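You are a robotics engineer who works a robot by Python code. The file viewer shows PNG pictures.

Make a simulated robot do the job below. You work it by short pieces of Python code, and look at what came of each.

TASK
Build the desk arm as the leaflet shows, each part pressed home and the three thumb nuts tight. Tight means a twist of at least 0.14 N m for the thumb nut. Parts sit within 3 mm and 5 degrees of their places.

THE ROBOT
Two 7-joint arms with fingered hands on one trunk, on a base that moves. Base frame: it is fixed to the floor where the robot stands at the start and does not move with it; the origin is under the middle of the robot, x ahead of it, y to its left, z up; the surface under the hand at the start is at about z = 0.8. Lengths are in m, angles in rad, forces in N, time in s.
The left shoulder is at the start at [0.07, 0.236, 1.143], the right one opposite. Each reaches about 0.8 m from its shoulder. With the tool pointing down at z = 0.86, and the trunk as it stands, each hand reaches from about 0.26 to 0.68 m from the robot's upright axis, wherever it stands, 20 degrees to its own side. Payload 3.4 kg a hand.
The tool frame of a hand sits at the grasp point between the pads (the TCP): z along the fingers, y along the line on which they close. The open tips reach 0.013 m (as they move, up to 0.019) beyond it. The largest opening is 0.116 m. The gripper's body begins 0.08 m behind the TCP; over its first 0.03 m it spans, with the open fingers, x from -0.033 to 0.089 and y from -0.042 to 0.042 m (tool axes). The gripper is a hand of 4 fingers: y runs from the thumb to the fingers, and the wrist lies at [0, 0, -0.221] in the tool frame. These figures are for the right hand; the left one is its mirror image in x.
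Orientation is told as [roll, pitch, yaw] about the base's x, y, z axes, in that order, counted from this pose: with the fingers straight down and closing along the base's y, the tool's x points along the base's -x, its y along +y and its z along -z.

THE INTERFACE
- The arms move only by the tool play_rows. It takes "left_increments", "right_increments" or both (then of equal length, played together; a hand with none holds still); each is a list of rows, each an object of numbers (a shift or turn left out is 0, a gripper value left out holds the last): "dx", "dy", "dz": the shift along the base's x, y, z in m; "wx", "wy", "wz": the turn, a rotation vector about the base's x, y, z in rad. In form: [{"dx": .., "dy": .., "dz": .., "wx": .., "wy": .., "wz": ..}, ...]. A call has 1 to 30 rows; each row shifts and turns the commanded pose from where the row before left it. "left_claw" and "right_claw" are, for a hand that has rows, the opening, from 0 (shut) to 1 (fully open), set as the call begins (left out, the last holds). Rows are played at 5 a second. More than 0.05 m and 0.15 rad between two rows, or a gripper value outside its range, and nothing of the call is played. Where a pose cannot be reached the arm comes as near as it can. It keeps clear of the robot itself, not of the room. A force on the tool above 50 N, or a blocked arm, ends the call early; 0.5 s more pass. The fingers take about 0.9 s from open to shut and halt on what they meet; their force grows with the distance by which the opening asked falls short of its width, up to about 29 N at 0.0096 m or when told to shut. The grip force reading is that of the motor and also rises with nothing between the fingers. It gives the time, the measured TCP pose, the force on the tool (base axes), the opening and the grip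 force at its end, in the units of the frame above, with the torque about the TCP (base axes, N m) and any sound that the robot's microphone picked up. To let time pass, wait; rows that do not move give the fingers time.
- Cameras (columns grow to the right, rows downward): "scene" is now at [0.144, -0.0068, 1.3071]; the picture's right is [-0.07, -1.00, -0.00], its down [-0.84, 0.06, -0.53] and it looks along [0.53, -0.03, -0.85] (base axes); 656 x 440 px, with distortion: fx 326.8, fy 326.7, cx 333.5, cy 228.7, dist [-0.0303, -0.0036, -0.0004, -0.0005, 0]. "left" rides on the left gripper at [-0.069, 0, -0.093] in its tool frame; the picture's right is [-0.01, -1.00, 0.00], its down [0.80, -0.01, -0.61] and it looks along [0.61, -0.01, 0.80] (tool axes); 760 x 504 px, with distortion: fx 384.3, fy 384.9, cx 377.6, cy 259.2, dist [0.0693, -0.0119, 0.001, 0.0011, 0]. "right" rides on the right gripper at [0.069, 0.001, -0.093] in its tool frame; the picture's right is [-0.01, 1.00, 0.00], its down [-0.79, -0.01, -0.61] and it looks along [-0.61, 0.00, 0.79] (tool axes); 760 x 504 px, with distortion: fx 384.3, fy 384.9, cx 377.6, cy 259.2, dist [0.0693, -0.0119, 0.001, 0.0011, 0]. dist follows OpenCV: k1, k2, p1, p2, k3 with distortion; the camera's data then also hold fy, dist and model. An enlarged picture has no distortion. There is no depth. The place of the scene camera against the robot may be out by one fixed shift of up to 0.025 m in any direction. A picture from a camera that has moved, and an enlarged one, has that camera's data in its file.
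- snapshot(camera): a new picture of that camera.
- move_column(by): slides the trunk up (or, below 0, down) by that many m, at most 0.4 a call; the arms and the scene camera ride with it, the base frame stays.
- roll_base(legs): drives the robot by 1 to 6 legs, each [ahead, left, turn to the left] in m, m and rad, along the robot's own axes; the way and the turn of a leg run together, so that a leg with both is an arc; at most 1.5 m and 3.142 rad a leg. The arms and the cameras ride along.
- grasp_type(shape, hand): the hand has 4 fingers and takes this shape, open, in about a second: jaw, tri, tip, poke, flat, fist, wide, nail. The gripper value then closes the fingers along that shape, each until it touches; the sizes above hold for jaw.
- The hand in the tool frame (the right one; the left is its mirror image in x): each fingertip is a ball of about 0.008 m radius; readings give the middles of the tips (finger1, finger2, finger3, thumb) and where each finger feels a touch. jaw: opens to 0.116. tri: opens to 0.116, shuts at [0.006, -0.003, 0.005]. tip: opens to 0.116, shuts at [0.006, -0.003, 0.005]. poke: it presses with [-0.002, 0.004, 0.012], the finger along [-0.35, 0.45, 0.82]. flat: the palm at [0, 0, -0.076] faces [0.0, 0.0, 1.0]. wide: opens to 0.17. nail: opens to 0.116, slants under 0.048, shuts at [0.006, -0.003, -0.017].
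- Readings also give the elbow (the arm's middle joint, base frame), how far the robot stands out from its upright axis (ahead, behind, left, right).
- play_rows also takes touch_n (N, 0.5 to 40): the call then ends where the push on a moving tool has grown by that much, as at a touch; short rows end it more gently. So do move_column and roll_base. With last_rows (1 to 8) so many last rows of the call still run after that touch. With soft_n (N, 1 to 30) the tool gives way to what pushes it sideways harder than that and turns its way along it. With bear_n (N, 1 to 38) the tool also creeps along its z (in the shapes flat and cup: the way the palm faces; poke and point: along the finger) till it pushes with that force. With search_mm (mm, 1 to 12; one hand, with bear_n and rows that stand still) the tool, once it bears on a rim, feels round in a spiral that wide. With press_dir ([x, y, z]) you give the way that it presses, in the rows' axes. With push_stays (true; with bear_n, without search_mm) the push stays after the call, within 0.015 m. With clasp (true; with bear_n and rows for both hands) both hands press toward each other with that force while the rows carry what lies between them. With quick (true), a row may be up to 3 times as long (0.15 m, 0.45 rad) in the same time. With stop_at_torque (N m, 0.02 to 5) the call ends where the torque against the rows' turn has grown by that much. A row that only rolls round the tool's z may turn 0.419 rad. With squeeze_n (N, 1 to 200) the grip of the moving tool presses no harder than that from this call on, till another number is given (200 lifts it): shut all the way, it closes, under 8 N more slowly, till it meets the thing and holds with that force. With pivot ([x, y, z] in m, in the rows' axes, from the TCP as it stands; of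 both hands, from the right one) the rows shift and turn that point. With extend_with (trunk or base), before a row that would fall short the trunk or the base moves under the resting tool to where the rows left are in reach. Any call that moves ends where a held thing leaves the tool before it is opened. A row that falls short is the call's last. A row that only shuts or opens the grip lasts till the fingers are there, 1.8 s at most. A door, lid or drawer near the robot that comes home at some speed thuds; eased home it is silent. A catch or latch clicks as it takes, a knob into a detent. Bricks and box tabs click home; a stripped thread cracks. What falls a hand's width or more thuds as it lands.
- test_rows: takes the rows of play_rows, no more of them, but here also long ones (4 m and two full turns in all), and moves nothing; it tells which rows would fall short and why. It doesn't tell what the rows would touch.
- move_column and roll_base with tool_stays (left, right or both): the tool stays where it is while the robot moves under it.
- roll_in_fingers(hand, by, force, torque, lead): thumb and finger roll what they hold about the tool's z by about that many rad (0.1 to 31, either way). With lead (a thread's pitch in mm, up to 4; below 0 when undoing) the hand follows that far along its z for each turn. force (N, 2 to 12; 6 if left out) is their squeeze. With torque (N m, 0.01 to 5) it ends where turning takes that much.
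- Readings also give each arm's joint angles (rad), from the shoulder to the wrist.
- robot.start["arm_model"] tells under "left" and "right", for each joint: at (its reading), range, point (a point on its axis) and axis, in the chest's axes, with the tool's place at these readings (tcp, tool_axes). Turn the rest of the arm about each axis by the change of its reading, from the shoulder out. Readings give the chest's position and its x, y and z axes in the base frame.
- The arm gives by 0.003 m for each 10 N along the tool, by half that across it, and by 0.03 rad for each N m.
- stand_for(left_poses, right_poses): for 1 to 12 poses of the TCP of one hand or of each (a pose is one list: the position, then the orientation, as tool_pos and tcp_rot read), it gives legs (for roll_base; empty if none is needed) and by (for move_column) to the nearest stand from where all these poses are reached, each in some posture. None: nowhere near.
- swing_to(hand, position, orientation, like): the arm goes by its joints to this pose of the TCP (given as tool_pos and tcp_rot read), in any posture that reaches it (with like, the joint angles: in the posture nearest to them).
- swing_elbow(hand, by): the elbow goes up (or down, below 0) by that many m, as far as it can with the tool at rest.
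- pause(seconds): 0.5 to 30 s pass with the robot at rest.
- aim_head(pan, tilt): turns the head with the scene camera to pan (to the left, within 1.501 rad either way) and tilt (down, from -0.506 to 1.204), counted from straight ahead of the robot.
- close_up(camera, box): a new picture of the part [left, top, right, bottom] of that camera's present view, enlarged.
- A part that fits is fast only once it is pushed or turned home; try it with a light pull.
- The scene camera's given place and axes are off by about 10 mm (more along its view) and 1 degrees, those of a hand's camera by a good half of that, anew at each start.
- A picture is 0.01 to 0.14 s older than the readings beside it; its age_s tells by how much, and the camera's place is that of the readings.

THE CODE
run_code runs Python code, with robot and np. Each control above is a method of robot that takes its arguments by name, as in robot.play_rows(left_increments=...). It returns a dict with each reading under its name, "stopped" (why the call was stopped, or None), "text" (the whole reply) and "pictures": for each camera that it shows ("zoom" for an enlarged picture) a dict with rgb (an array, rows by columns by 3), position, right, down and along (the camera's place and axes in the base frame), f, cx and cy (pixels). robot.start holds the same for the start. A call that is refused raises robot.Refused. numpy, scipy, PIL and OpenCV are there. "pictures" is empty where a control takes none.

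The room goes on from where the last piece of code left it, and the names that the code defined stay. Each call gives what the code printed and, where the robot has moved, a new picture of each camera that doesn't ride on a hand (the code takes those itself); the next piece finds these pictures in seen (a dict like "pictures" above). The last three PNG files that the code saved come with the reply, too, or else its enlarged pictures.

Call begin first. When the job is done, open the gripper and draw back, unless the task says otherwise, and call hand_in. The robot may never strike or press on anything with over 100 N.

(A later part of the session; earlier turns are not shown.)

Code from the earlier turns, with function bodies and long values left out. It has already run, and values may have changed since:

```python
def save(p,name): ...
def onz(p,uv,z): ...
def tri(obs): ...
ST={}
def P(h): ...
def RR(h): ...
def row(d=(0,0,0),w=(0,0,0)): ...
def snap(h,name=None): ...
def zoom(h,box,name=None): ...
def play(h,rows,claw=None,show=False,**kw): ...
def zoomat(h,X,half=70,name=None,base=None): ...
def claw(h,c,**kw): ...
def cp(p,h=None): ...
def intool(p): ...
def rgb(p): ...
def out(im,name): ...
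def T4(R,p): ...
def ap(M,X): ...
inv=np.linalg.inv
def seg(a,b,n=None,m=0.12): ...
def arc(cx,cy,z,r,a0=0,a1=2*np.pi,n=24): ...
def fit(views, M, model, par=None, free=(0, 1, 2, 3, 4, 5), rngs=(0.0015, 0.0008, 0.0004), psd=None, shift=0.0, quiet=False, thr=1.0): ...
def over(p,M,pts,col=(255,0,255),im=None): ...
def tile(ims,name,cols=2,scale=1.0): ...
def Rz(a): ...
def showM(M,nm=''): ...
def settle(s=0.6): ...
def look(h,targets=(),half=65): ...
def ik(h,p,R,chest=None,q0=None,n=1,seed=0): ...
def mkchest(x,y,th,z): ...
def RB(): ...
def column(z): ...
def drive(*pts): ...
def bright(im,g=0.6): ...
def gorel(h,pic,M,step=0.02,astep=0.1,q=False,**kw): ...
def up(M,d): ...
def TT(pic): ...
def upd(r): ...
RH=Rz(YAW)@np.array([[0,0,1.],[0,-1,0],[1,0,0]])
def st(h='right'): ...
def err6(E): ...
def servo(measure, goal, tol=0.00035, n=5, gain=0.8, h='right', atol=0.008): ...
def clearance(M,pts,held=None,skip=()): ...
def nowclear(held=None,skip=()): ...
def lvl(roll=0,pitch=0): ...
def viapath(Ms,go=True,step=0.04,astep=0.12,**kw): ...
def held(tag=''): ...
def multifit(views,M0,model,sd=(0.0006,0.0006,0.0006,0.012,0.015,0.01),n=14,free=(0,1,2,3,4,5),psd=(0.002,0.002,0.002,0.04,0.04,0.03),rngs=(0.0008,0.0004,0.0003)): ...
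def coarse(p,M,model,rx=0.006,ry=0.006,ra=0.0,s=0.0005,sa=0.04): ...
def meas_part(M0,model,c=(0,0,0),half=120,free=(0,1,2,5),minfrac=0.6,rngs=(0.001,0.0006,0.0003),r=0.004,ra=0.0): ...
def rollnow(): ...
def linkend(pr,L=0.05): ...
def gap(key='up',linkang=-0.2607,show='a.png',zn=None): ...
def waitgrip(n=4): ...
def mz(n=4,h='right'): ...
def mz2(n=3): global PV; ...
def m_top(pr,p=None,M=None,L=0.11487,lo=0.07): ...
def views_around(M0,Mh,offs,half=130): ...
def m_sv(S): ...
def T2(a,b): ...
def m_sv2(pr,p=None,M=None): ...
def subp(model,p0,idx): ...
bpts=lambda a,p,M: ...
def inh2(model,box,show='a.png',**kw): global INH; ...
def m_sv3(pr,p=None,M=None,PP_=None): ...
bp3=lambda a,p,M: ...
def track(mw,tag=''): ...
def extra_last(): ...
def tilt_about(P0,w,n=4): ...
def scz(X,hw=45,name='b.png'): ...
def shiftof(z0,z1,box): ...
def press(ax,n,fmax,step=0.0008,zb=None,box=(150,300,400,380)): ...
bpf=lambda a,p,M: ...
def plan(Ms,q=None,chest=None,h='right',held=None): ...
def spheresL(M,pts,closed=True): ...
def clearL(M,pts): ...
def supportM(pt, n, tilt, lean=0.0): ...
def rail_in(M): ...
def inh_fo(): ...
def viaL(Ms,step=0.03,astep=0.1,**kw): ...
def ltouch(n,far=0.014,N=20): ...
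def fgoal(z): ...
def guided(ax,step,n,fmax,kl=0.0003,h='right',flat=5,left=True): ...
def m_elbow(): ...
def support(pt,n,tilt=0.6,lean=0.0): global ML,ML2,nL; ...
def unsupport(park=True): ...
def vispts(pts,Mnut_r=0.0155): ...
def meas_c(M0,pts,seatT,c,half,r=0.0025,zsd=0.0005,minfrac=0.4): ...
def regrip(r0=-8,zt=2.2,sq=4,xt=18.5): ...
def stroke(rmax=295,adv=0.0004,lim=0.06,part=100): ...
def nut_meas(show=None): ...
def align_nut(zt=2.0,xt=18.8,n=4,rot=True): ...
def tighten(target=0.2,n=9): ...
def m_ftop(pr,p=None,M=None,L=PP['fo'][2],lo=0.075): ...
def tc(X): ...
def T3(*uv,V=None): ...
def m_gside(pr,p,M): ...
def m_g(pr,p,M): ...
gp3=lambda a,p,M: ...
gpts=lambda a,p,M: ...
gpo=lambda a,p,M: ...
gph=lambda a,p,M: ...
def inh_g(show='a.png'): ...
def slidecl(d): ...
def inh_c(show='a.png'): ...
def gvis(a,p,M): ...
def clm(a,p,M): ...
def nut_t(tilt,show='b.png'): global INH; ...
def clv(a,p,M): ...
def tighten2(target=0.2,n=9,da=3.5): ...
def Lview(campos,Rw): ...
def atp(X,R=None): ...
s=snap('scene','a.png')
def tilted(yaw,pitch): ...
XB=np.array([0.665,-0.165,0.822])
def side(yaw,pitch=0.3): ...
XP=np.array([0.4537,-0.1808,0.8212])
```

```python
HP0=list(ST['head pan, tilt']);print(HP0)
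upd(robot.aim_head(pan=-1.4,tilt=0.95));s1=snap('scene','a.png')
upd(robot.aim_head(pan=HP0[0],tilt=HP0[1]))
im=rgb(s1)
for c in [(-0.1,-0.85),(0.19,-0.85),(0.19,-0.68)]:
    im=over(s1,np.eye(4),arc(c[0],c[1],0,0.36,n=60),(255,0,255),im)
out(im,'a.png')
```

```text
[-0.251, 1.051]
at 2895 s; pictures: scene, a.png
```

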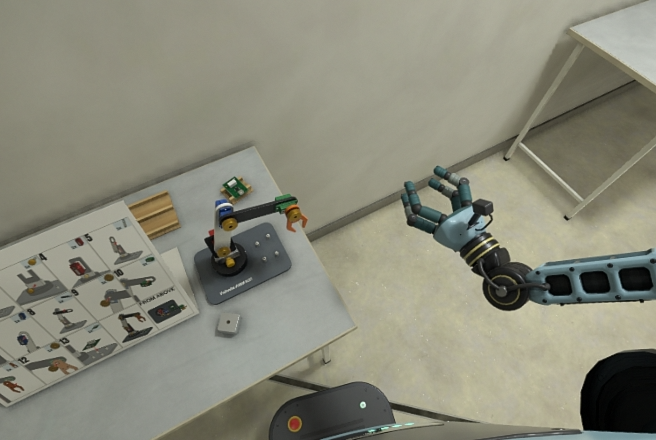

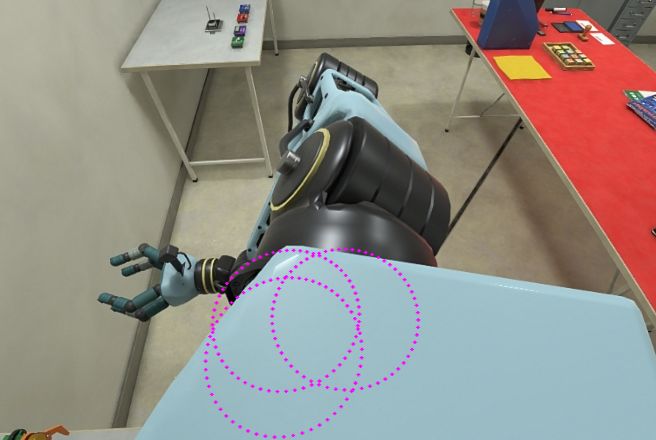

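```python
for u in [(452,10),(520,115),(655,330)]: print(u,onz(s1,np.array(u,float),0.78).round(2))
print(onz(s1,np.array((447,130.)),0).round(2))
def bf(x,y,z,yaw=0.3,pitch=0.0):
    bx,by,th=RB();return T4(tilted(th+yaw,pitch),np.array([bx,by,0])+Rz(th)@np.array([x,y,z]))
plan([bf(0.39,-0.29,1.08)]);viapath([bf(0.39,-0.29,1.08)],step=0.03)
drive((-0.085,-0.35,-0.5));print(ST['stands out'])
s=snap('scene');im=rgb(s)
for c in [(-0.05,-0.8),(0.19,-0.85),(0.19,-0.68)]:
    im=over(s,np.eye(4),arc(c[0],c[1],0,0.36,n=60),(255,0,255),im)
out(im,'a.png')
```

```text
(452, 10) [-0.77 -2.33  0.78]
(520, 115) [-0.79 -1.32  0.78]
(655, 330) [-0.82 -0.47  0.78]
[-0.93 -2.24  0.  ]
   [ 0.252 -0.491  1.08 ] q [ 0.6   1.47 -1.83  2.08 -1.63 -1.13 -2.11] elbow [-0.08 -0.65  1.33] mg 0.43 {}
right t 2896.8 pos [ 0.2521 -0.4893  1.0799] rel.level [ 0.035  -0.001   0.0097] F [-0.8 -0.7  0. ] M [0.03, 0.01, 0.02] w 0.0491 gf 0.1 
   q [ 0.583  1.475 -1.813  2.096 -1.628 -1.129 -2.108] clear {}
base [-0.0817 -0.35   -0.506 ] None 
[0.513, 0.263, 0.553, 0.57]
at 2899 s; pictures: scene, a.png
```

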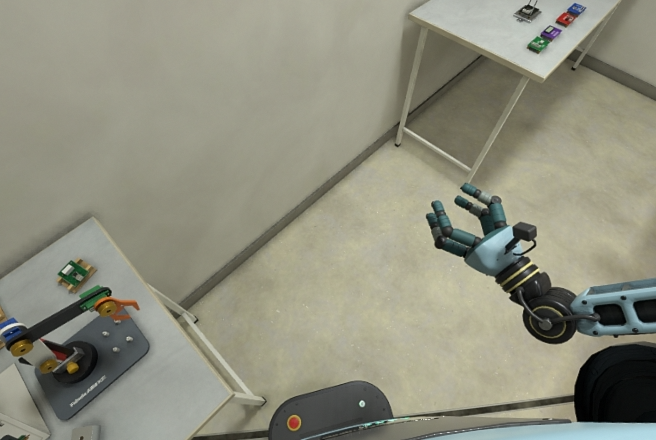

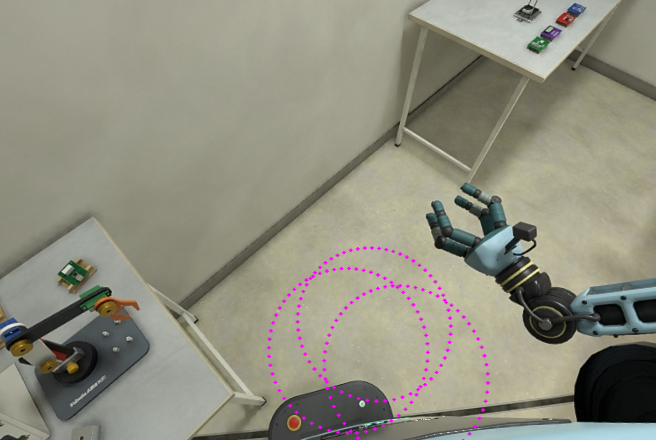

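```python
drive((-0.06,-0.8,-0.3),(0.13,-0.88,0.5),(0.155,-0.86,1.38));nowclear();print(ST['stands out'])
upd(robot.aim_head(pan=-0.2,tilt=1.05))
s=snap('scene');im=over(s,np.eye(4),arc(0.19,-0.68,0,0.33,n=60));out(im,'a.png')
```

```text
base [ 0.1502 -0.8627  1.399 ] None 
   q [ 0.583  1.477 -1.813  2.096 -1.628 -1.129 -2.112] clear {}
[0.513, 0.263, 0.551, 0.571]
at 2908 s; pictures: scene, a.png
```

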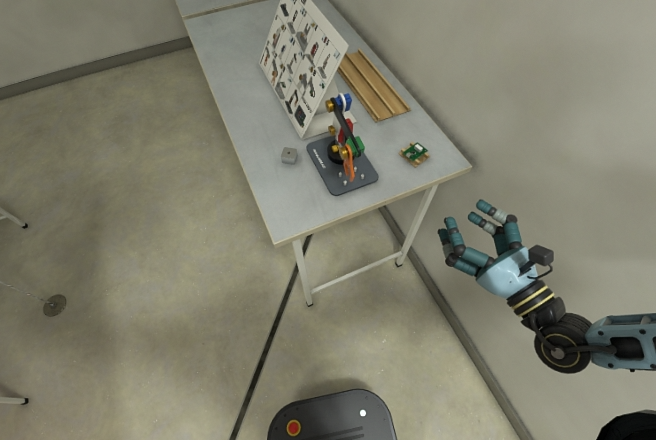

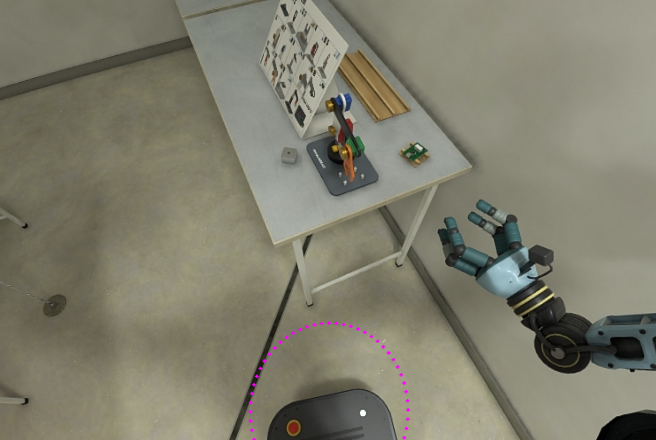

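```python
zoom('scene',[0,265,110,339],'c.png')
column(1.25);drive((0.19,-0.68,1.38));nowclear()
Ms_=[atp(XB+[0.0,-0.10,0.10],side(0.25)),atp(XB+[0.01,-0.03,0.06],side(0.33))]
plan(Ms_);viapath(Ms_,step=0.025)
settle();b=cp(snap('right'));save(b,'b.png');z=zoomat('right',XB,130,None,b);out(bright(rgb(z)),'a.png');VB=[cp(z)]
```

```text
column [0.1518, -0.8581, 1.2524] None 
base [ 0.1876 -0.6766  1.382 ] None 
   q [ 0.569  1.473 -1.801  2.093 -1.63  -1.129 -2.112] clear {'wall': 0.064}
   [ 0.665 -0.264  0.942] q [ 0.81  1.54 -1.62  1.74 -2.09 -0.51 -1.34] elbow [ 0.71 -0.68  1.23] mg 0.77 {'wall': 0.052}
   [ 0.675 -0.194  0.902] q [ 0.93  1.23 -1.71  1.31 -2.37 -0.58 -1.02] elbow [ 0.7  -0.61  1.18] mg 0.49 {'table': 0.073, 'wall': 0.021}
right t 2915.0 pos [ 0.6763 -0.1952  0.9009] rel.level [ 1.7997 -0.2146 -0.273 ] F [-0.3 -0.6  0.8] M [0.01, -0.01, 0.02] w 0.0491 gf 0.1 
   q [ 0.853  1.243 -1.604  1.328 -2.421 -0.565 -0.998] clear {'table': 0.074, 'wall': 0.022}
at 2916 s; pictures: scene, c.png, b.png, a.png
```

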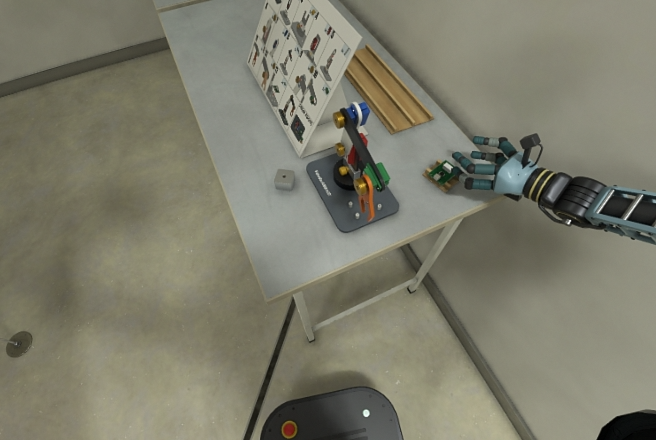

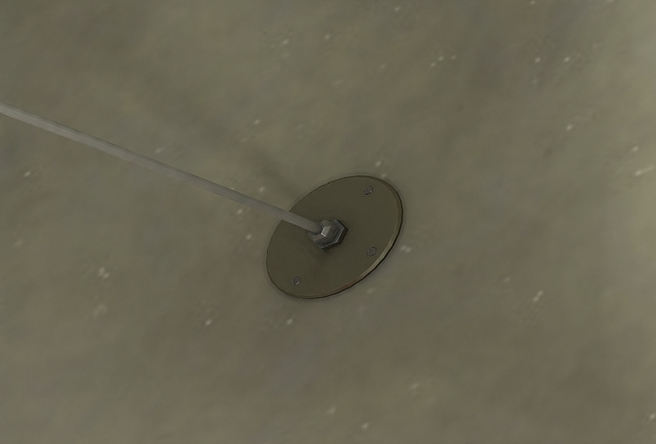

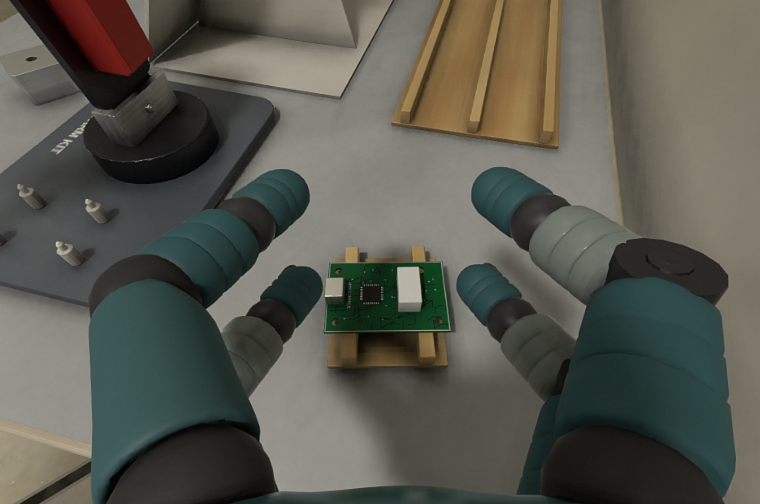

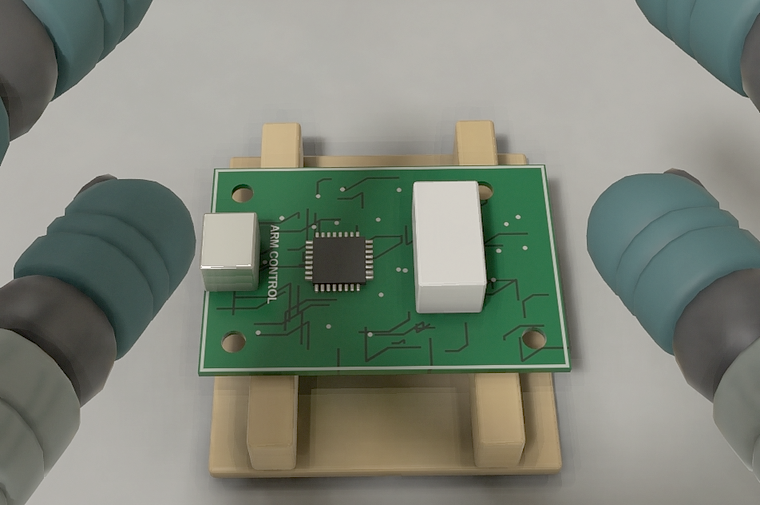

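```python
viapath([atp(XB+[-0.015,0.02,0.05],side(0.2,0.45))],step=0.02);b,zs=look('right',[XB],150);VB.append(zs[0])
viapath([atp(XB+[0.003,-0.008,0.035],side(0.33,0.3))],step=0.02);b,zs=look('right',[XB],160);VB.append(zs[0])
out(bright(rgb(VB[1])),'a.png');out(bright(rgb(VB[2])),'b.png')
for zz in(0.818,0.822):
    print([onz(VB[0],np.array(u,float),zz).round(4) for u in[(213,167),(548,164),(571,370),(198,375),(242,193),(233,341),(484,191),(534,338)]])
```

```text
right t 2917.0 pos [ 0.6476 -0.1416  0.8938] rel.level [ 1.6571 -0.3392 -0.3724] F [ 0.1 -0.2  0.1] M [0.01, 0.02, 0.01] w 0.0491 gf 0.0 
   q [ 0.869  1.138 -1.48   1.396 -2.288 -0.161 -1.105] clear {'table': 0.067, 'wall': 0.073}
right t 2919.5 pos [ 0.6681 -0.1706  0.8746] rel.level [ 1.797  -0.2071 -0.2743] F [0.3 0.6 0.1] M [-0.02, 0.02, 0.02] w 0.0489 gf 0.1 
   q [ 0.836  1.103 -1.604  1.173 -2.402 -0.583 -1.019] clear {'table': 0.047, 'wall': 0.03}
[array([ 0.6263, -0.1544,  0.818 ]), array([ 0.6891, -0.1328,  0.818 ]), array([ 0.703 , -0.1747,  0.818 ]), array([ 0.6413, -0.1964,  0.818 ]), array([ 0.6341, -0.1583,  0.818 ]), array([ 0.6447, -0.1883,  0.818 ]), array([ 0.6787, -0.143 ,  0.818 ]), array([ 0.6954, -0.1707,  0.818 ])]
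[array([ 0.6279, -0.1568,  0.822 ]), array([ 0.6892, -0.1357,  0.822 ]), array([ 0.7029, -0.1767,  0.822 ]), array([ 0.6426, -0.1979,  0.822 ]), array([ 0.6355, -0.1607,  0.822 ]), array([ 0.6458, -0.19  ,  0.822 ]), array([ 0.6791, -0.1457,  0.822 ]), array([ 0.6954, -0.1728,  0.822 ])]
at 2920 s; pictures: scene, a.png, b.png
```

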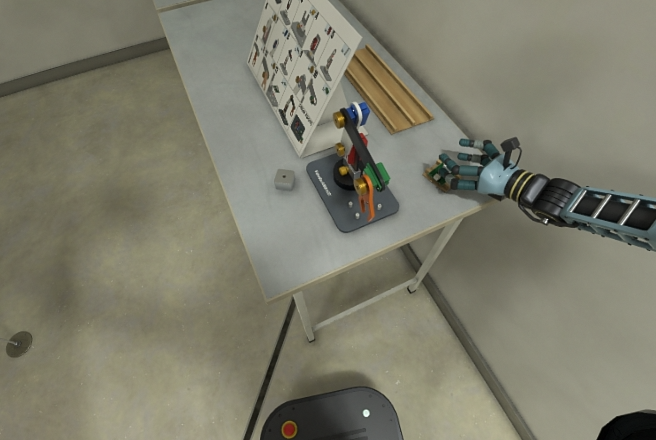

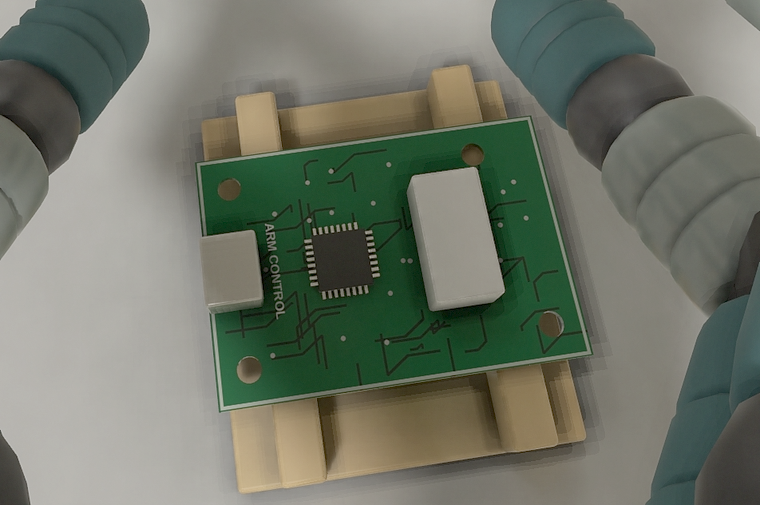

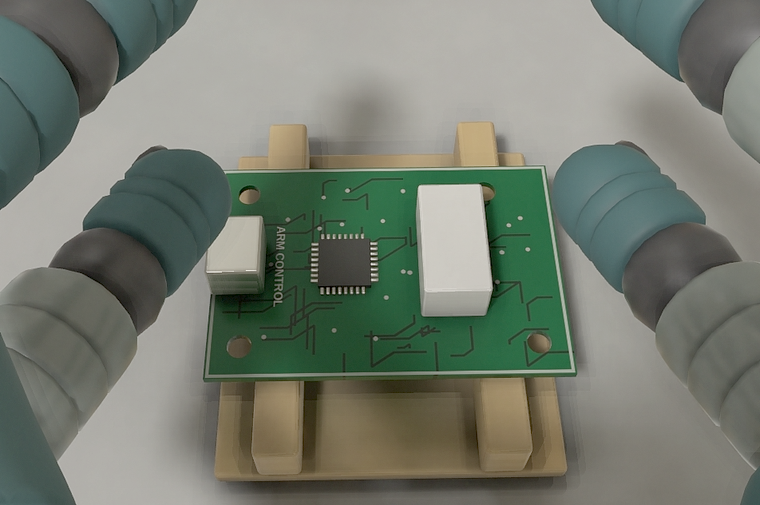

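```python
claw('right',0.68)
for nm,uv in [('FL',[(242,193),(229,189),(249,195)]),('FR',[(233,341),(249,369),(239,346)]),('BR',[(534,338),(551,324),(539,342)]),('cBL',[(548,164),(531,116),(547,166)]),
   ('usbTL',[(204,213),(201,238),None]),('usbTR',[(256,212),(251,230),(264,216)]),('wTL',[(414,182),(411,174),(418,185)]),('wTR',[(477,181),(476,167),(482,184)]),('rail',[(264,123),(236,95),(271,125)])]:
    print(nm,tri([(v,np.array(u,float)) for v,u in zip(VB,uv) if u]))
def m_pcb(pr,p=None,M=None):
    a,b,hf,hy,hl,hr,r=pr;a_=a-0.0009;b_=b-0.0009
    o=[seg((-a,b,0),(a,b,0),14),seg((a,-b,0),(a,b,0),10),seg((-a,-b,0),(-a,-0.009,0),4),seg((-a,0.012,0),(-a,b,0),3),seg((-a,-b,-0.0016),(a,-b,-0.0016),14)]
    o+=[arc(hf,hy,0,r,n=10),arc(hf,-hy,0,r,n=10),arc(hr,-hy,0,r,n=10),arc(hl,hy,0,r,-1.2,1.9,5)]
    return np.vstack(o)
MB0=T4(Rz(0.33),[0.665,-0.1645,0.818]);PB0=np.array([0.033,0.022,-0.027,0.016,0.021,0.027,0.002])
MB,PB=fit(VB[:2],MB0,m_pcb,par=PB0,free=(0,1,2,5),rngs=(0.0012,0.0007,0.0003),shift=0.0004);showM(MB,'board')
tile([bright(over(v,Mi,m_pcb(PB))) for v,Mi in zip(VB,fit.Ms)],'a.png')
```

```text
FL (array([ 0.6344, -0.1575,  0.8164]), array([0.0007, 0.0003, 0.0005]))
FR (array([ 0.6451, -0.1878,  0.8166]), array([0.0008, 0.0003, 0.0006]))
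BR (array([ 0.6961, -0.1701,  0.817 ]), array([0.0007, 0.0004, 0.0005]))
cBL (array([ 0.6895, -0.1321,  0.8168]), array([0.0005, 0.0001, 0.0005]))
usbTL (array([ 0.6326, -0.1693,  0.8264]), array([0.0005, 0.0005]))
usbTR (array([ 0.6413, -0.1656,  0.8248]), array([0.0007, 0.0001, 0.0008]))
wTL (array([ 0.6673, -0.1509,  0.8265]), array([0.0007, 0.0004, 0.0004]))
wTR (array([ 0.6786, -0.1477,  0.8276]), array([0.0008, 0.0003, 0.0006]))
rail (array([ 0.631 , -0.1379,  0.8133]), array([0.0007, 0.0004, 0.0005]))
fit n 159 of 160 med mm 0.026 d [ 0.0006  0.0009 -0.0015  0.0064] par mm [ 32.7256  21.2479 -27.0905  16.0787  20.0565  27.1193   2.1805]
board [ 0.6653 -0.1635  0.8165] euler [0.     0.     0.3364]
at 2921 s; pictures: scene, a.png
```

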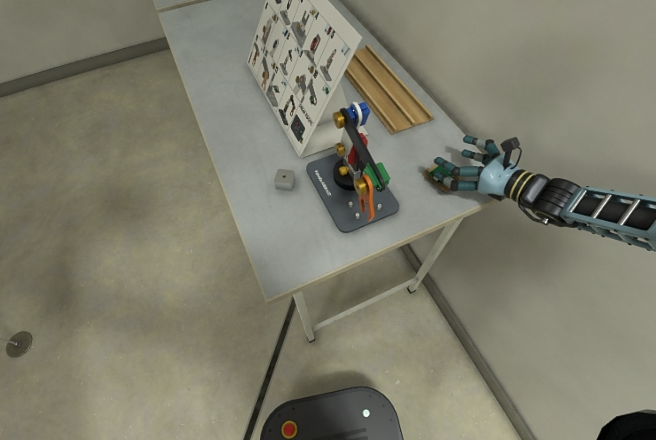

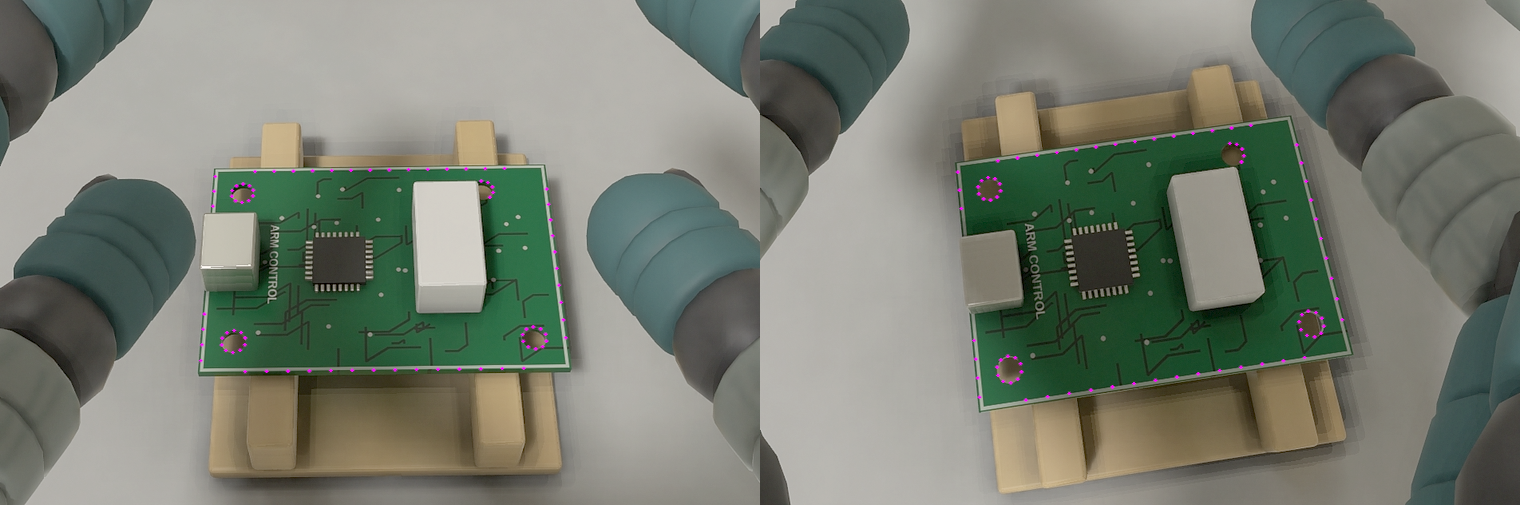

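```python
def m_pcb(pr,p=None,M=None):
    a,b,hf,hy,hl,hr,r=pr
    o=[seg((-a,b,0),(0.008,b,0),10),seg((a,-b,0),(a,-0.006,0),5),seg((a,0.01,0),(a,b,0),4),seg((-a,-b,0),(-a,-0.009,0),4),seg((-a,0.013,0),(-a,b,0),3),seg((-a,-b,0),(a,-b,0),14),seg((0.022,b,0),(a,b,0),3)]
    o+=[arc(hf,hy,0,r,n=10),arc(hf,-hy,0,r,n=10),arc(hr,-hy,0,r,n=10),arc(hl,hy,0,r,-0.8,1.6,4)]
    return np.vstack(o)
MB,PB=fit(VB[:2],MB,m_pcb,par=[0.0319,0.0209,-0.027,0.016,0.020,0.027,0.0021],free=(0,1,2,5),rngs=(0.0005,0.0003,0.0002),shift=0.0004);showM(MB,'board')
pcb=m_pcb(PB)
GB=inv(T4(Rz(0),[0,0,0]))@atp([0,0,-0.0008],side(0.0,0.3))
mb=meas_part(MB,pcb,half=200,rngs=(0.0005,0.0003),r=0.003,minfrac=0.5)
INH=inv(GB)
b,M=mb();showM(M,'board');gorel('right',b,up(M@GB,0.018),step=0.008,touch_n=3,q=True)
b,M=mb();showM(M,'board');mb.show('a.png');save(b,'b.png');print(err6(inv(M)@TT(b)@INH));print((np.array(ST['right_fingertips'])*1000).round(1));nowclear()
```

```text
fit n 154 of 154 med mm 0.009 d [ 0.0001 -0.0003  0.0007 -0.    ] par mm [ 32.3336  21.2204 -27.2824  16.0075  19.6622  26.7317   2.1687]
board [ 0.6655 -0.1637  0.8173] euler [0.     0.     0.3364]
   good 72 of 77
board [ 0.6659 -0.1638  0.8167] euler [0.     0.     0.3376]
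   good 76 of 77
board [ 0.6655 -0.1632  0.8168] euler [0.    0.    0.334]
[-0.69 -0.17 17.97 -0.08 -0.25  0.29]
[[ 19.1  47.3   4.1]
 [-19.2  47.8   4.7]
 [-18.3 -46.8   5.5]
 [ 19.2 -47.4   5.2]]
   q [ 0.831  1.007 -1.628  1.03  -2.429 -0.644 -0.981] clear {'table': 0.027, 'wall': 0.028}
at 2923 s; pictures: scene, a.png, b.png
```

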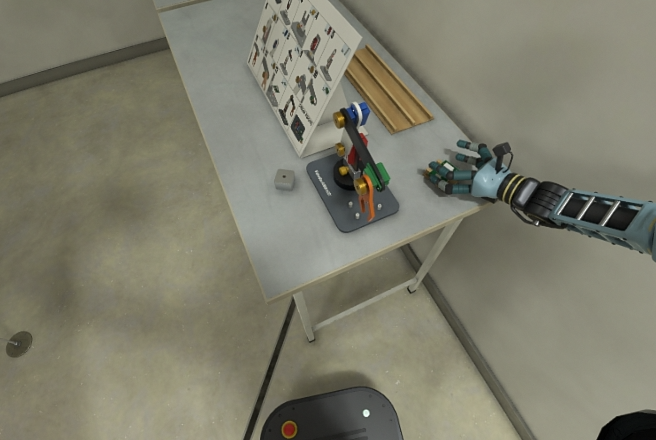

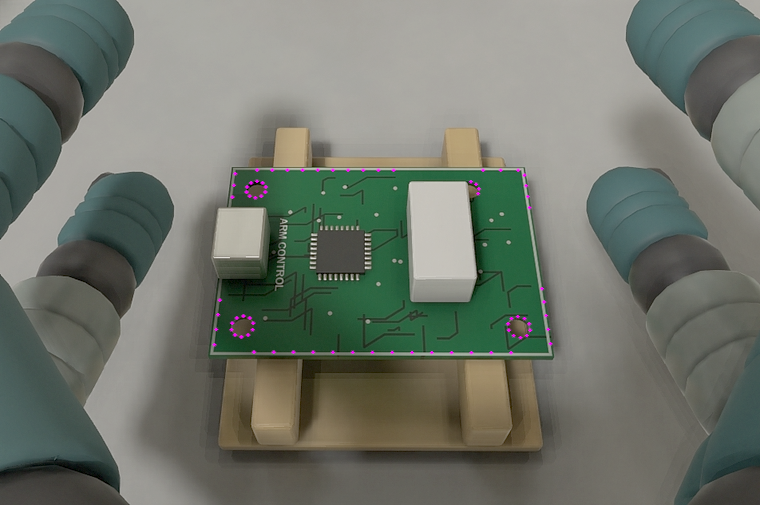

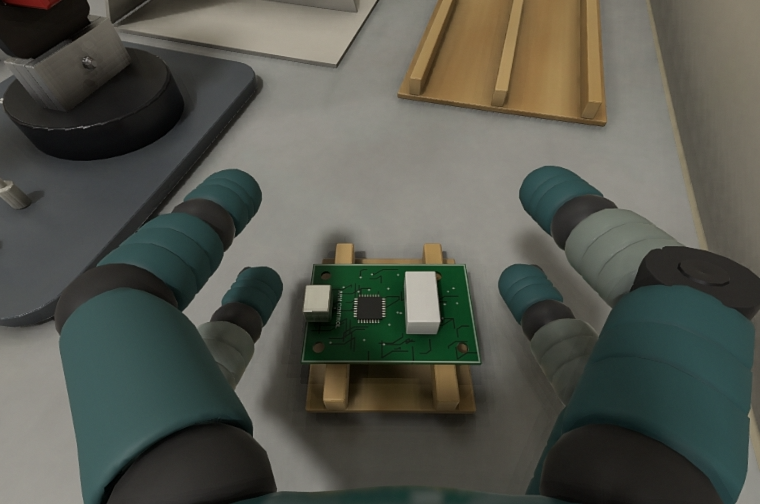

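```python
gorel('right',b,up(M@GB,0.006),step=0.003,touch_n=2.5,q=True)
b,M=servo(mb,np.eye(4),tol=0.0004,n=4,atol=0.012);showM(M,'board');st();nowclear()
im=over(mb.z,M,pcb);tp=np.array(ST['right_fingertips'])
for t in tp[1:3]: im=over(mb.z,TT(b),np.vstack([t+0.008*np.array([np.cos(a)*0.79,np.sin(a),np.cos(a)*0.61]) for a in np.linspace(0,6.28,24)]),(0,255,255),im)
out(bright(im),'a.png')
s=snap('scene');z=zoomat('scene',XB,28,None,s);out(bright(rgb(z)),'c.png')
```

```text
good 76 of 77
   err mm/deg [ 0.86 -0.42  7.28  0.23  0.2  -0.14] F [-0.3 -0.1 -0.5]
   good 75 of 77
   err mm/deg [-0.26  0.71  0.3  -0.43  0.17 -0.11] F [-0.9 -1.2 -1.9]
   good 76 of 77
   err mm/deg [ 0.11 -0.48 -0.24 -0.1  -0.17 -0.14] F [-0.2  0.   0.8]
   good 76 of 77
   err mm/deg [-0.03 -0.27 -0.08  0.19  0.25  0.38] F [-0.7  0.  -0.8]
board [ 0.6653 -0.1636  0.8172] euler [0.     0.     0.3352]
right t 2929.2 pos [ 0.6645 -0.1643  0.8361] rel.level [ 1.8151 -0.2123 -0.2671] F [-0.7  0.  -0.8] M [0.01, 0.02, 0.0] w 0.0781 gf 0.2 
   q [ 0.805  0.935 -1.637  0.911 -2.433 -0.705 -0.958] clear {'table': 0.009, 'wall': 0.026}
at 2929 s; pictures: scene, a.png, c.png
```

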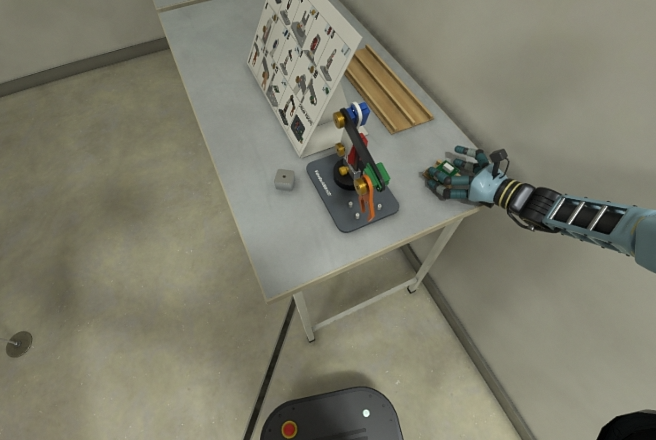

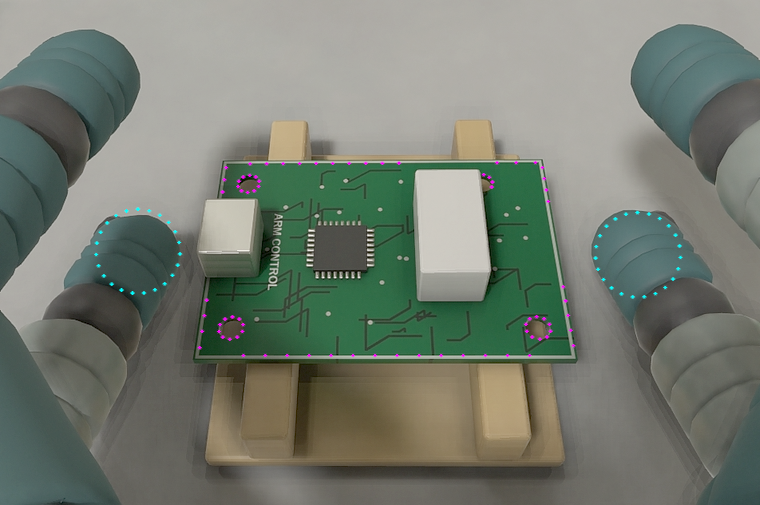

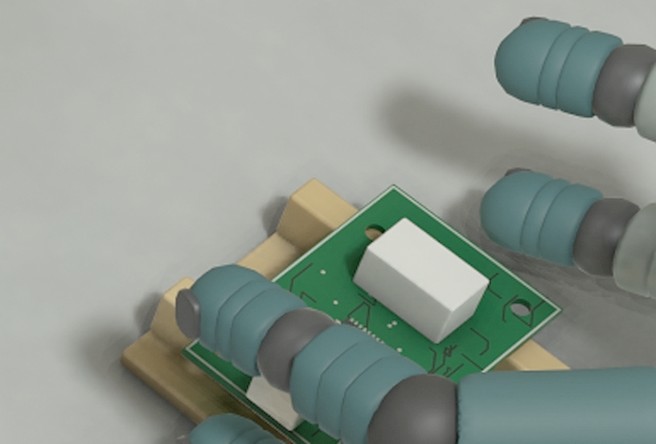

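```python
INH=inv(TT(b))@M
PBX=[215,195,565,430]
def inh_p(show='a.png'):
    global INH
    p=intool(zoom('right',PBX));M0=coarse(p,INH,pcb,0.002,0.002,0,s=0.00025)
    M=multifit([p],M0,pcb,n=5,sd=(0.0002,0.0002,0.0004,0.015,0.01,0.004),psd=(0.002,0.002,0.002,0.08,0.05,0.03),rngs=(0.0005,0.0003,0.0002));INH=M
    print('   board vs nominal grip',err6(GB@M),'t',ST['time'],'gf',ST['right_grip_force'])
    t=ST.get('right_touch')
    if t: print('   touch in board frame',[None if x is None else (ap(inv(M),x)*1000).round(1).tolist() for x in t])
    if show: out(bright(over(p,M,pcb)),show)
    return p
inh_p()
claw('right',0.52,squeeze_n=6);settle();settle();st();p=inh_p()
print([(ap(inv(INH),x)*1000).round(1) for x in ST['right_fingertips']])
```

```text
score 74.5 [ 0.04  0.04 -0.03  0.09  0.11  0.04]
   score 74.5 [ 0.04  0.04 -0.03  0.09  0.12  0.04]
   score 74.4 [ 0.04  0.04 -0.03  0.09  0.12  0.04]
   board vs nominal grip [ 0.07  0.31  0.05 -0.1  -0.14 -0.34] t 2929.2 gf 0.2
right t 2931.7 pos [ 0.6645 -0.1643  0.8361] rel.level [ 1.8151 -0.2129 -0.2666] F [-0.2 -0.5 -0.8] M [0.0, 0.0, 0.01] w 0.0605 gf 0.0 
   score 73.9 [-0.07 -0.01  0.03 -0.03 -0.05 -0.43]
   score 73.8 [-0.07 -0.01  0.03 -0.03 -0.05 -0.42]
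   score 73.8 [-0.07 -0.01  0.03 -0.03 -0.05 -0.42]
   board vs nominal grip [ 0.25  0.05  0.09 -0.13 -0.19 -0.77] t 2931.7 gf 0.0
   touch in board frame [None, [33.3, 0.3, -0.7], [-32.5, 0.2, -0.3], None]
[array([37.7, 10.7, 35.7]), array([39.4, -0.2, -0.6]), array([-39.6,  -0.5,  -0.2]), array([-38.1,  10. ,  35.3])]
at 2932 s; pictures: scene, a.png
```

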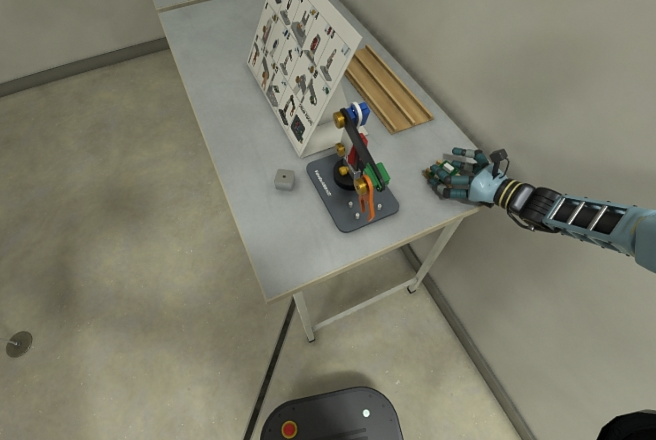

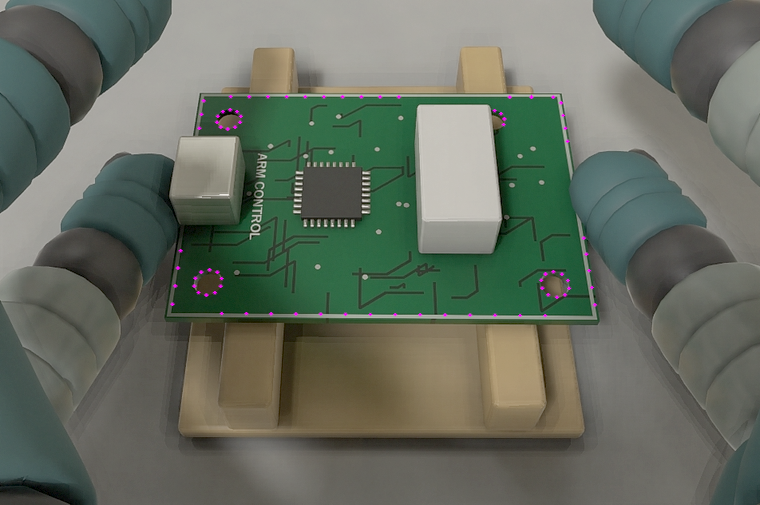

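```python
claw('right',0.485,squeeze_n=7);settle();settle();st();p=inh_p()
print([(ap(inv(INH),x)*1000).round(1) for x in ST['right_fingertips']])
play('right',[row((0,0,0.001))]*6);settle();inh_p();held()
upd(robot.pause(seconds=6));inh_p();st()
```

```text
right t 2934.0 pos [ 0.6645 -0.1643  0.8361] rel.level [ 1.8151 -0.2123 -0.2671] F [-0.5 -0.2  0. ] M [0.03, -0.02, -0.03] w 0.058 gf 0.1 
   score 74.4 [-0.08 -0.01  0.02  0.03  0.07  0.34]
   score 74.3 [-0.08 -0.02  0.03  0.05  0.07  0.35]
   score 74.3 [-0.08 -0.02  0.03  0.04  0.07  0.35]
   board vs nominal grip [ 0.42  0.04  0.11 -0.09 -0.12 -0.42] t 2934.0 gf 0.1
   touch in board frame [None, [32.0, -0.4, -0.7], [-33.7, 0.3, 0.4], None]
[array([36. , 11.3, 35.5]), array([38.6, -0. , -0.8]), array([-39.1,  -0.2,  -1.3]), array([-36.6,   9.8,  35.4])]
   score 71.5 [-0.1   0.14 -0.07 -0.05  0.1   0.13]
   score 71.5 [-0.1   0.14 -0.07 -0.05  0.1   0.14]
   score 71.5 [-0.1   0.14 -0.07 -0.05  0.1   0.13]
   board vs nominal grip [ 0.32  0.17  0.04 -0.14 -0.02 -0.29] t 2936.4 gf 0.0
   touch in board frame [None, [32.7, -0.9, -1.0], [-32.9, -0.1, -0.7], None]
   score 72.2 [-0.08  0.11  0.03  0.03 -0.05  0.01]
   score 72.2 [-0.08  0.12  0.03  0.03 -0.06  0.01]
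   score 72.2 [-0.08  0.12  0.02  0.04 -0.06  0.01]
   board vs nominal grip [ 0.49  0.03  0.07 -0.11 -0.07 -0.28] t 2942.4 gf 0.0
   touch in board frame [None, [32.1, -0.2, -1.4], [-33.9, -0.8, -0.4], None]
right t 2942.4 pos [ 0.6663 -0.1614  0.842 ] rel.level [ 1.8151 -0.2123 -0.2671] F [-0.4 -0.1 -1.1] M [-0.02, -0.01, 0.03] w 0.0573 gf 0.0
at 2942 s; pictures: scene, a.png
```

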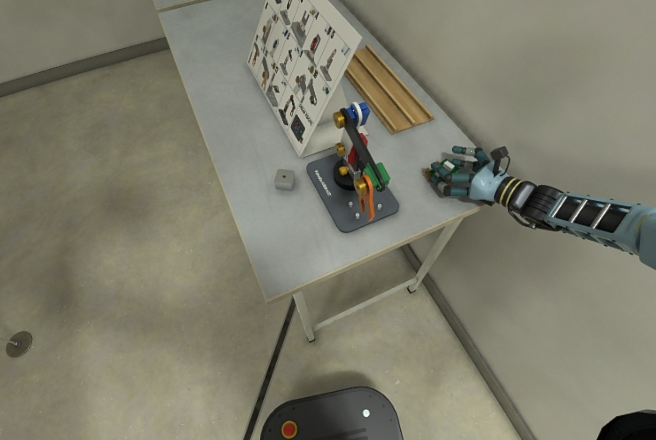

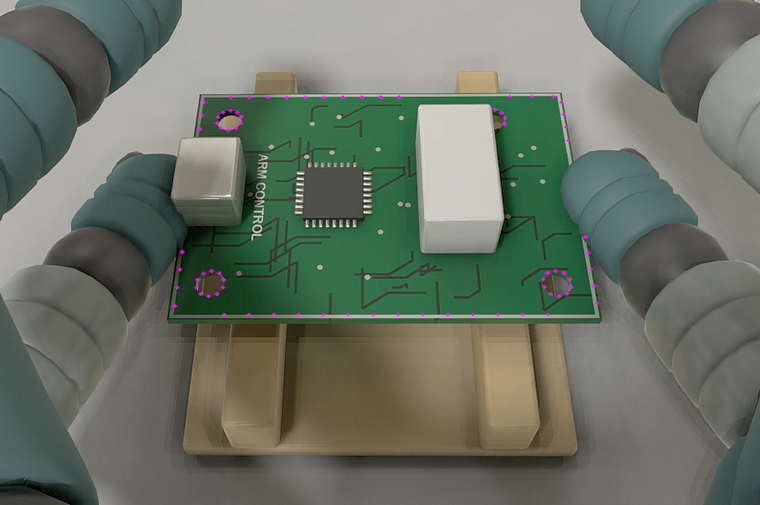

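```python
def hb(x,y,z,yaw=0.055): return T4(Rz(yaw),[x,y,z])@inv(INH)
Mh=T4(RR('right'),P('right'))
way=[up(Mh,0.02),hb(0.60,-0.19,0.85,0.2),hb(0.53,-0.205,0.845)]
q=plan(way);plan([hb(0.48,-0.215,0.836),hb(0.4555,-0.215,0.833),hb(0.4537,-0.1808,0.833),hb(0.4537,-0.1808,0.822)],q)
viapath(way,step=0.012,astep=0.06);p=inh_p();held();b=cp(snap('right'));save(b,'b.png')
```

```text
[ 0.666 -0.161  0.862] q [ 0.85  1.01 -1.64  1.03 -2.45 -0.65 -0.94] elbow [ 0.67 -0.57  1.14] mg 0.41 {'table': 0.033, 'wall': 0.024}
   [ 0.599 -0.189  0.869] q [ 0.66  1.15 -1.47  1.52 -1.72 -0.44 -1.77] elbow [ 0.69 -0.61  1.15] mg 0.99 {'table': 0.04, 'wall': 0.078}
   [ 0.529 -0.204  0.864] q [ 0.6   1.07 -1.5   1.75 -1.06 -0.66 -2.46] elbow [ 0.68 -0.61  1.13] mg 0.54 {'br': 0.076, 'base': 0.072, 'cl': 0.059, 'gr': 0.072, 'table': 0.035}
   [ 0.479 -0.214  0.855] q [ 0.57  0.98 -1.52  1.79 -0.99 -0.77 -2.6 ] elbow [ 0.66 -0.6   1.11] mg 0.40 {'base': 0.076, 'fa': 0.042, 'cl': 0.026, 'gr': 0.037, 'n3': 0.066, 'table': 0.026}
   [ 0.455 -0.214  0.852] q [ 0.56  0.92 -1.53  1.79 -0.96 -0.81 -2.66] elbow [ 0.65 -0.59  1.09] mg 0.35 {'br': 0.079, 'base': 0.073, 'fa': 0.027, 'cl': 0.019, 'gr': 0.028, 'n3': 0.048, 'table': 0.023}
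   [ 0.453 -0.18   0.852] q [ 0.62  0.85 -1.51  1.69 -0.91 -0.76 -2.67] elbow [ 0.64 -0.57  1.09] mg 0.33 {'br': 0.046, 'base': 0.04, 'up': 0.059, 'fa': 0.023, 'cl': 0.016, 'gr': 0.021, 'n3': 0.042, 'table': 0.023}
   [ 0.453 -0.18   0.841] q [ 0.6   0.83 -1.52  1.65 -0.94 -0.75 -2.64] elbow [ 0.64 -0.57  1.08] mg 0.36 {'br': 0.046, 'base': 0.038, 'up': 0.064, 'fa': 0.033, 'cl': 0.02, 'gr': 0.032, 'n3': 0.049, 'table': 0.012}
right t 2945.9 pos [ 0.5311 -0.2051  0.8639] rel.level [ 1.5335 -0.2368 -0.2338] F [ 0.3 -0.6  1. ] M [0.0, -0.01, 0.01] w 0.0574 gf 0.0 
   q [ 0.368  1.054 -1.21   1.763 -1.079 -0.578 -2.564] clear {'br': 0.078, 'base': 0.075, 'fa': 0.079, 'cl': 0.057, 'gr': 0.07, 'table': 0.037}
   score 72.2 [-0.09  0.1  -0.06 -0.04  0.02  0.14]
   score 72.2 [-0.09  0.1  -0.06 -0.03  0.02  0.14]
   score 72.1 [-0.09  0.1  -0.06 -0.04  0.02  0.14]
   board vs nominal grip [ 0.41  0.13  0.01 -0.15 -0.05 -0.14] t 2945.9 gf 0.0
   touch in board frame [None, [32.1, -0.1, -0.5], [-33.2, 0.2, -1.2], None]
at 2946 s; pictures: scene, a.png, b.png
```

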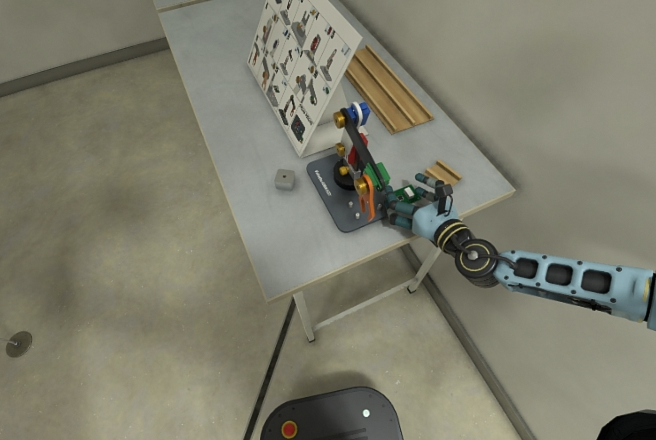

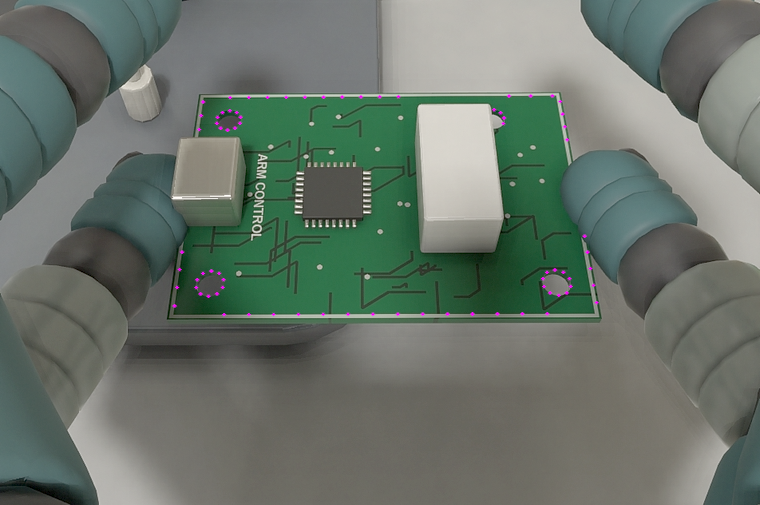

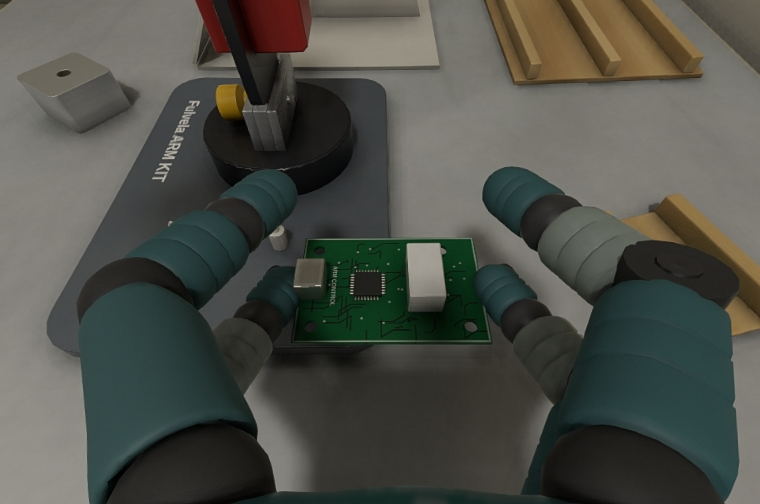

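```python
way=[hb(0.50,-0.23,0.837),hb(0.4568,-0.235,0.834)]
plan(way);viapath(way,step=0.006,touch_n=3);p=inh_p(None);held()
b,zs=look('right',[[0.454,-0.17,0.82]],170);save(b,'b.png');out(bright(rgb(zs[0])),'a.png')
s=snap('scene');z=zoomat('scene',[0.44,-0.24,0.92],60,None,s);out(bright(rgb(z)),'c.png')
```

```text
[ 0.5   -0.229  0.856] q [ 0.32  1.03 -1.24  1.82 -1.09 -0.67 -2.61] elbow [ 0.66 -0.64  1.1 ] mg 0.39 {'fa': 0.063, 'cl': 0.038, 'gr': 0.057, 'table': 0.027}
   [ 0.456 -0.234  0.853] q [ 0.31  0.94 -1.27  1.84 -1.03 -0.75 -2.74] elbow [ 0.65 -0.63  1.08] mg 0.27 {'fa': 0.038, 'cl': 0.026, 'gr': 0.04, 'n3': 0.057, 'table': 0.024}
right t 2950.8 pos [ 0.4552 -0.2335  0.8524] rel.level [ 1.535  -0.2374 -0.2237] F [ 0.1 -0.4  0. ] M [-0.02, -0.02, -0.01] w 0.0574 gf 0.0 
   q [ 0.297  0.939 -1.262  1.848 -1.04  -0.747 -2.733] clear {'fa': 0.038, 'cl': 0.025, 'gr': 0.04, 'n3': 0.056, 'table': 0.025}
   score 72.6 [ 0.01 -0.01  0.   -0.02  0.01  0.03]
   score 72.6 [ 0.01 -0.01  0.   -0.02  0.    0.03]
   score 72.6 [ 0.01 -0.01  0.   -0.01  0.    0.03]
   board vs nominal grip [ 0.41  0.12  0.02 -0.17 -0.04 -0.11] t 2950.8 gf 0.0
   touch in board frame [None, [32.8, -0.4, -0.9], [-33.3, -0.0, -0.3], None]
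at 2951 s; pictures: scene, b.png, a.png, c.png
```

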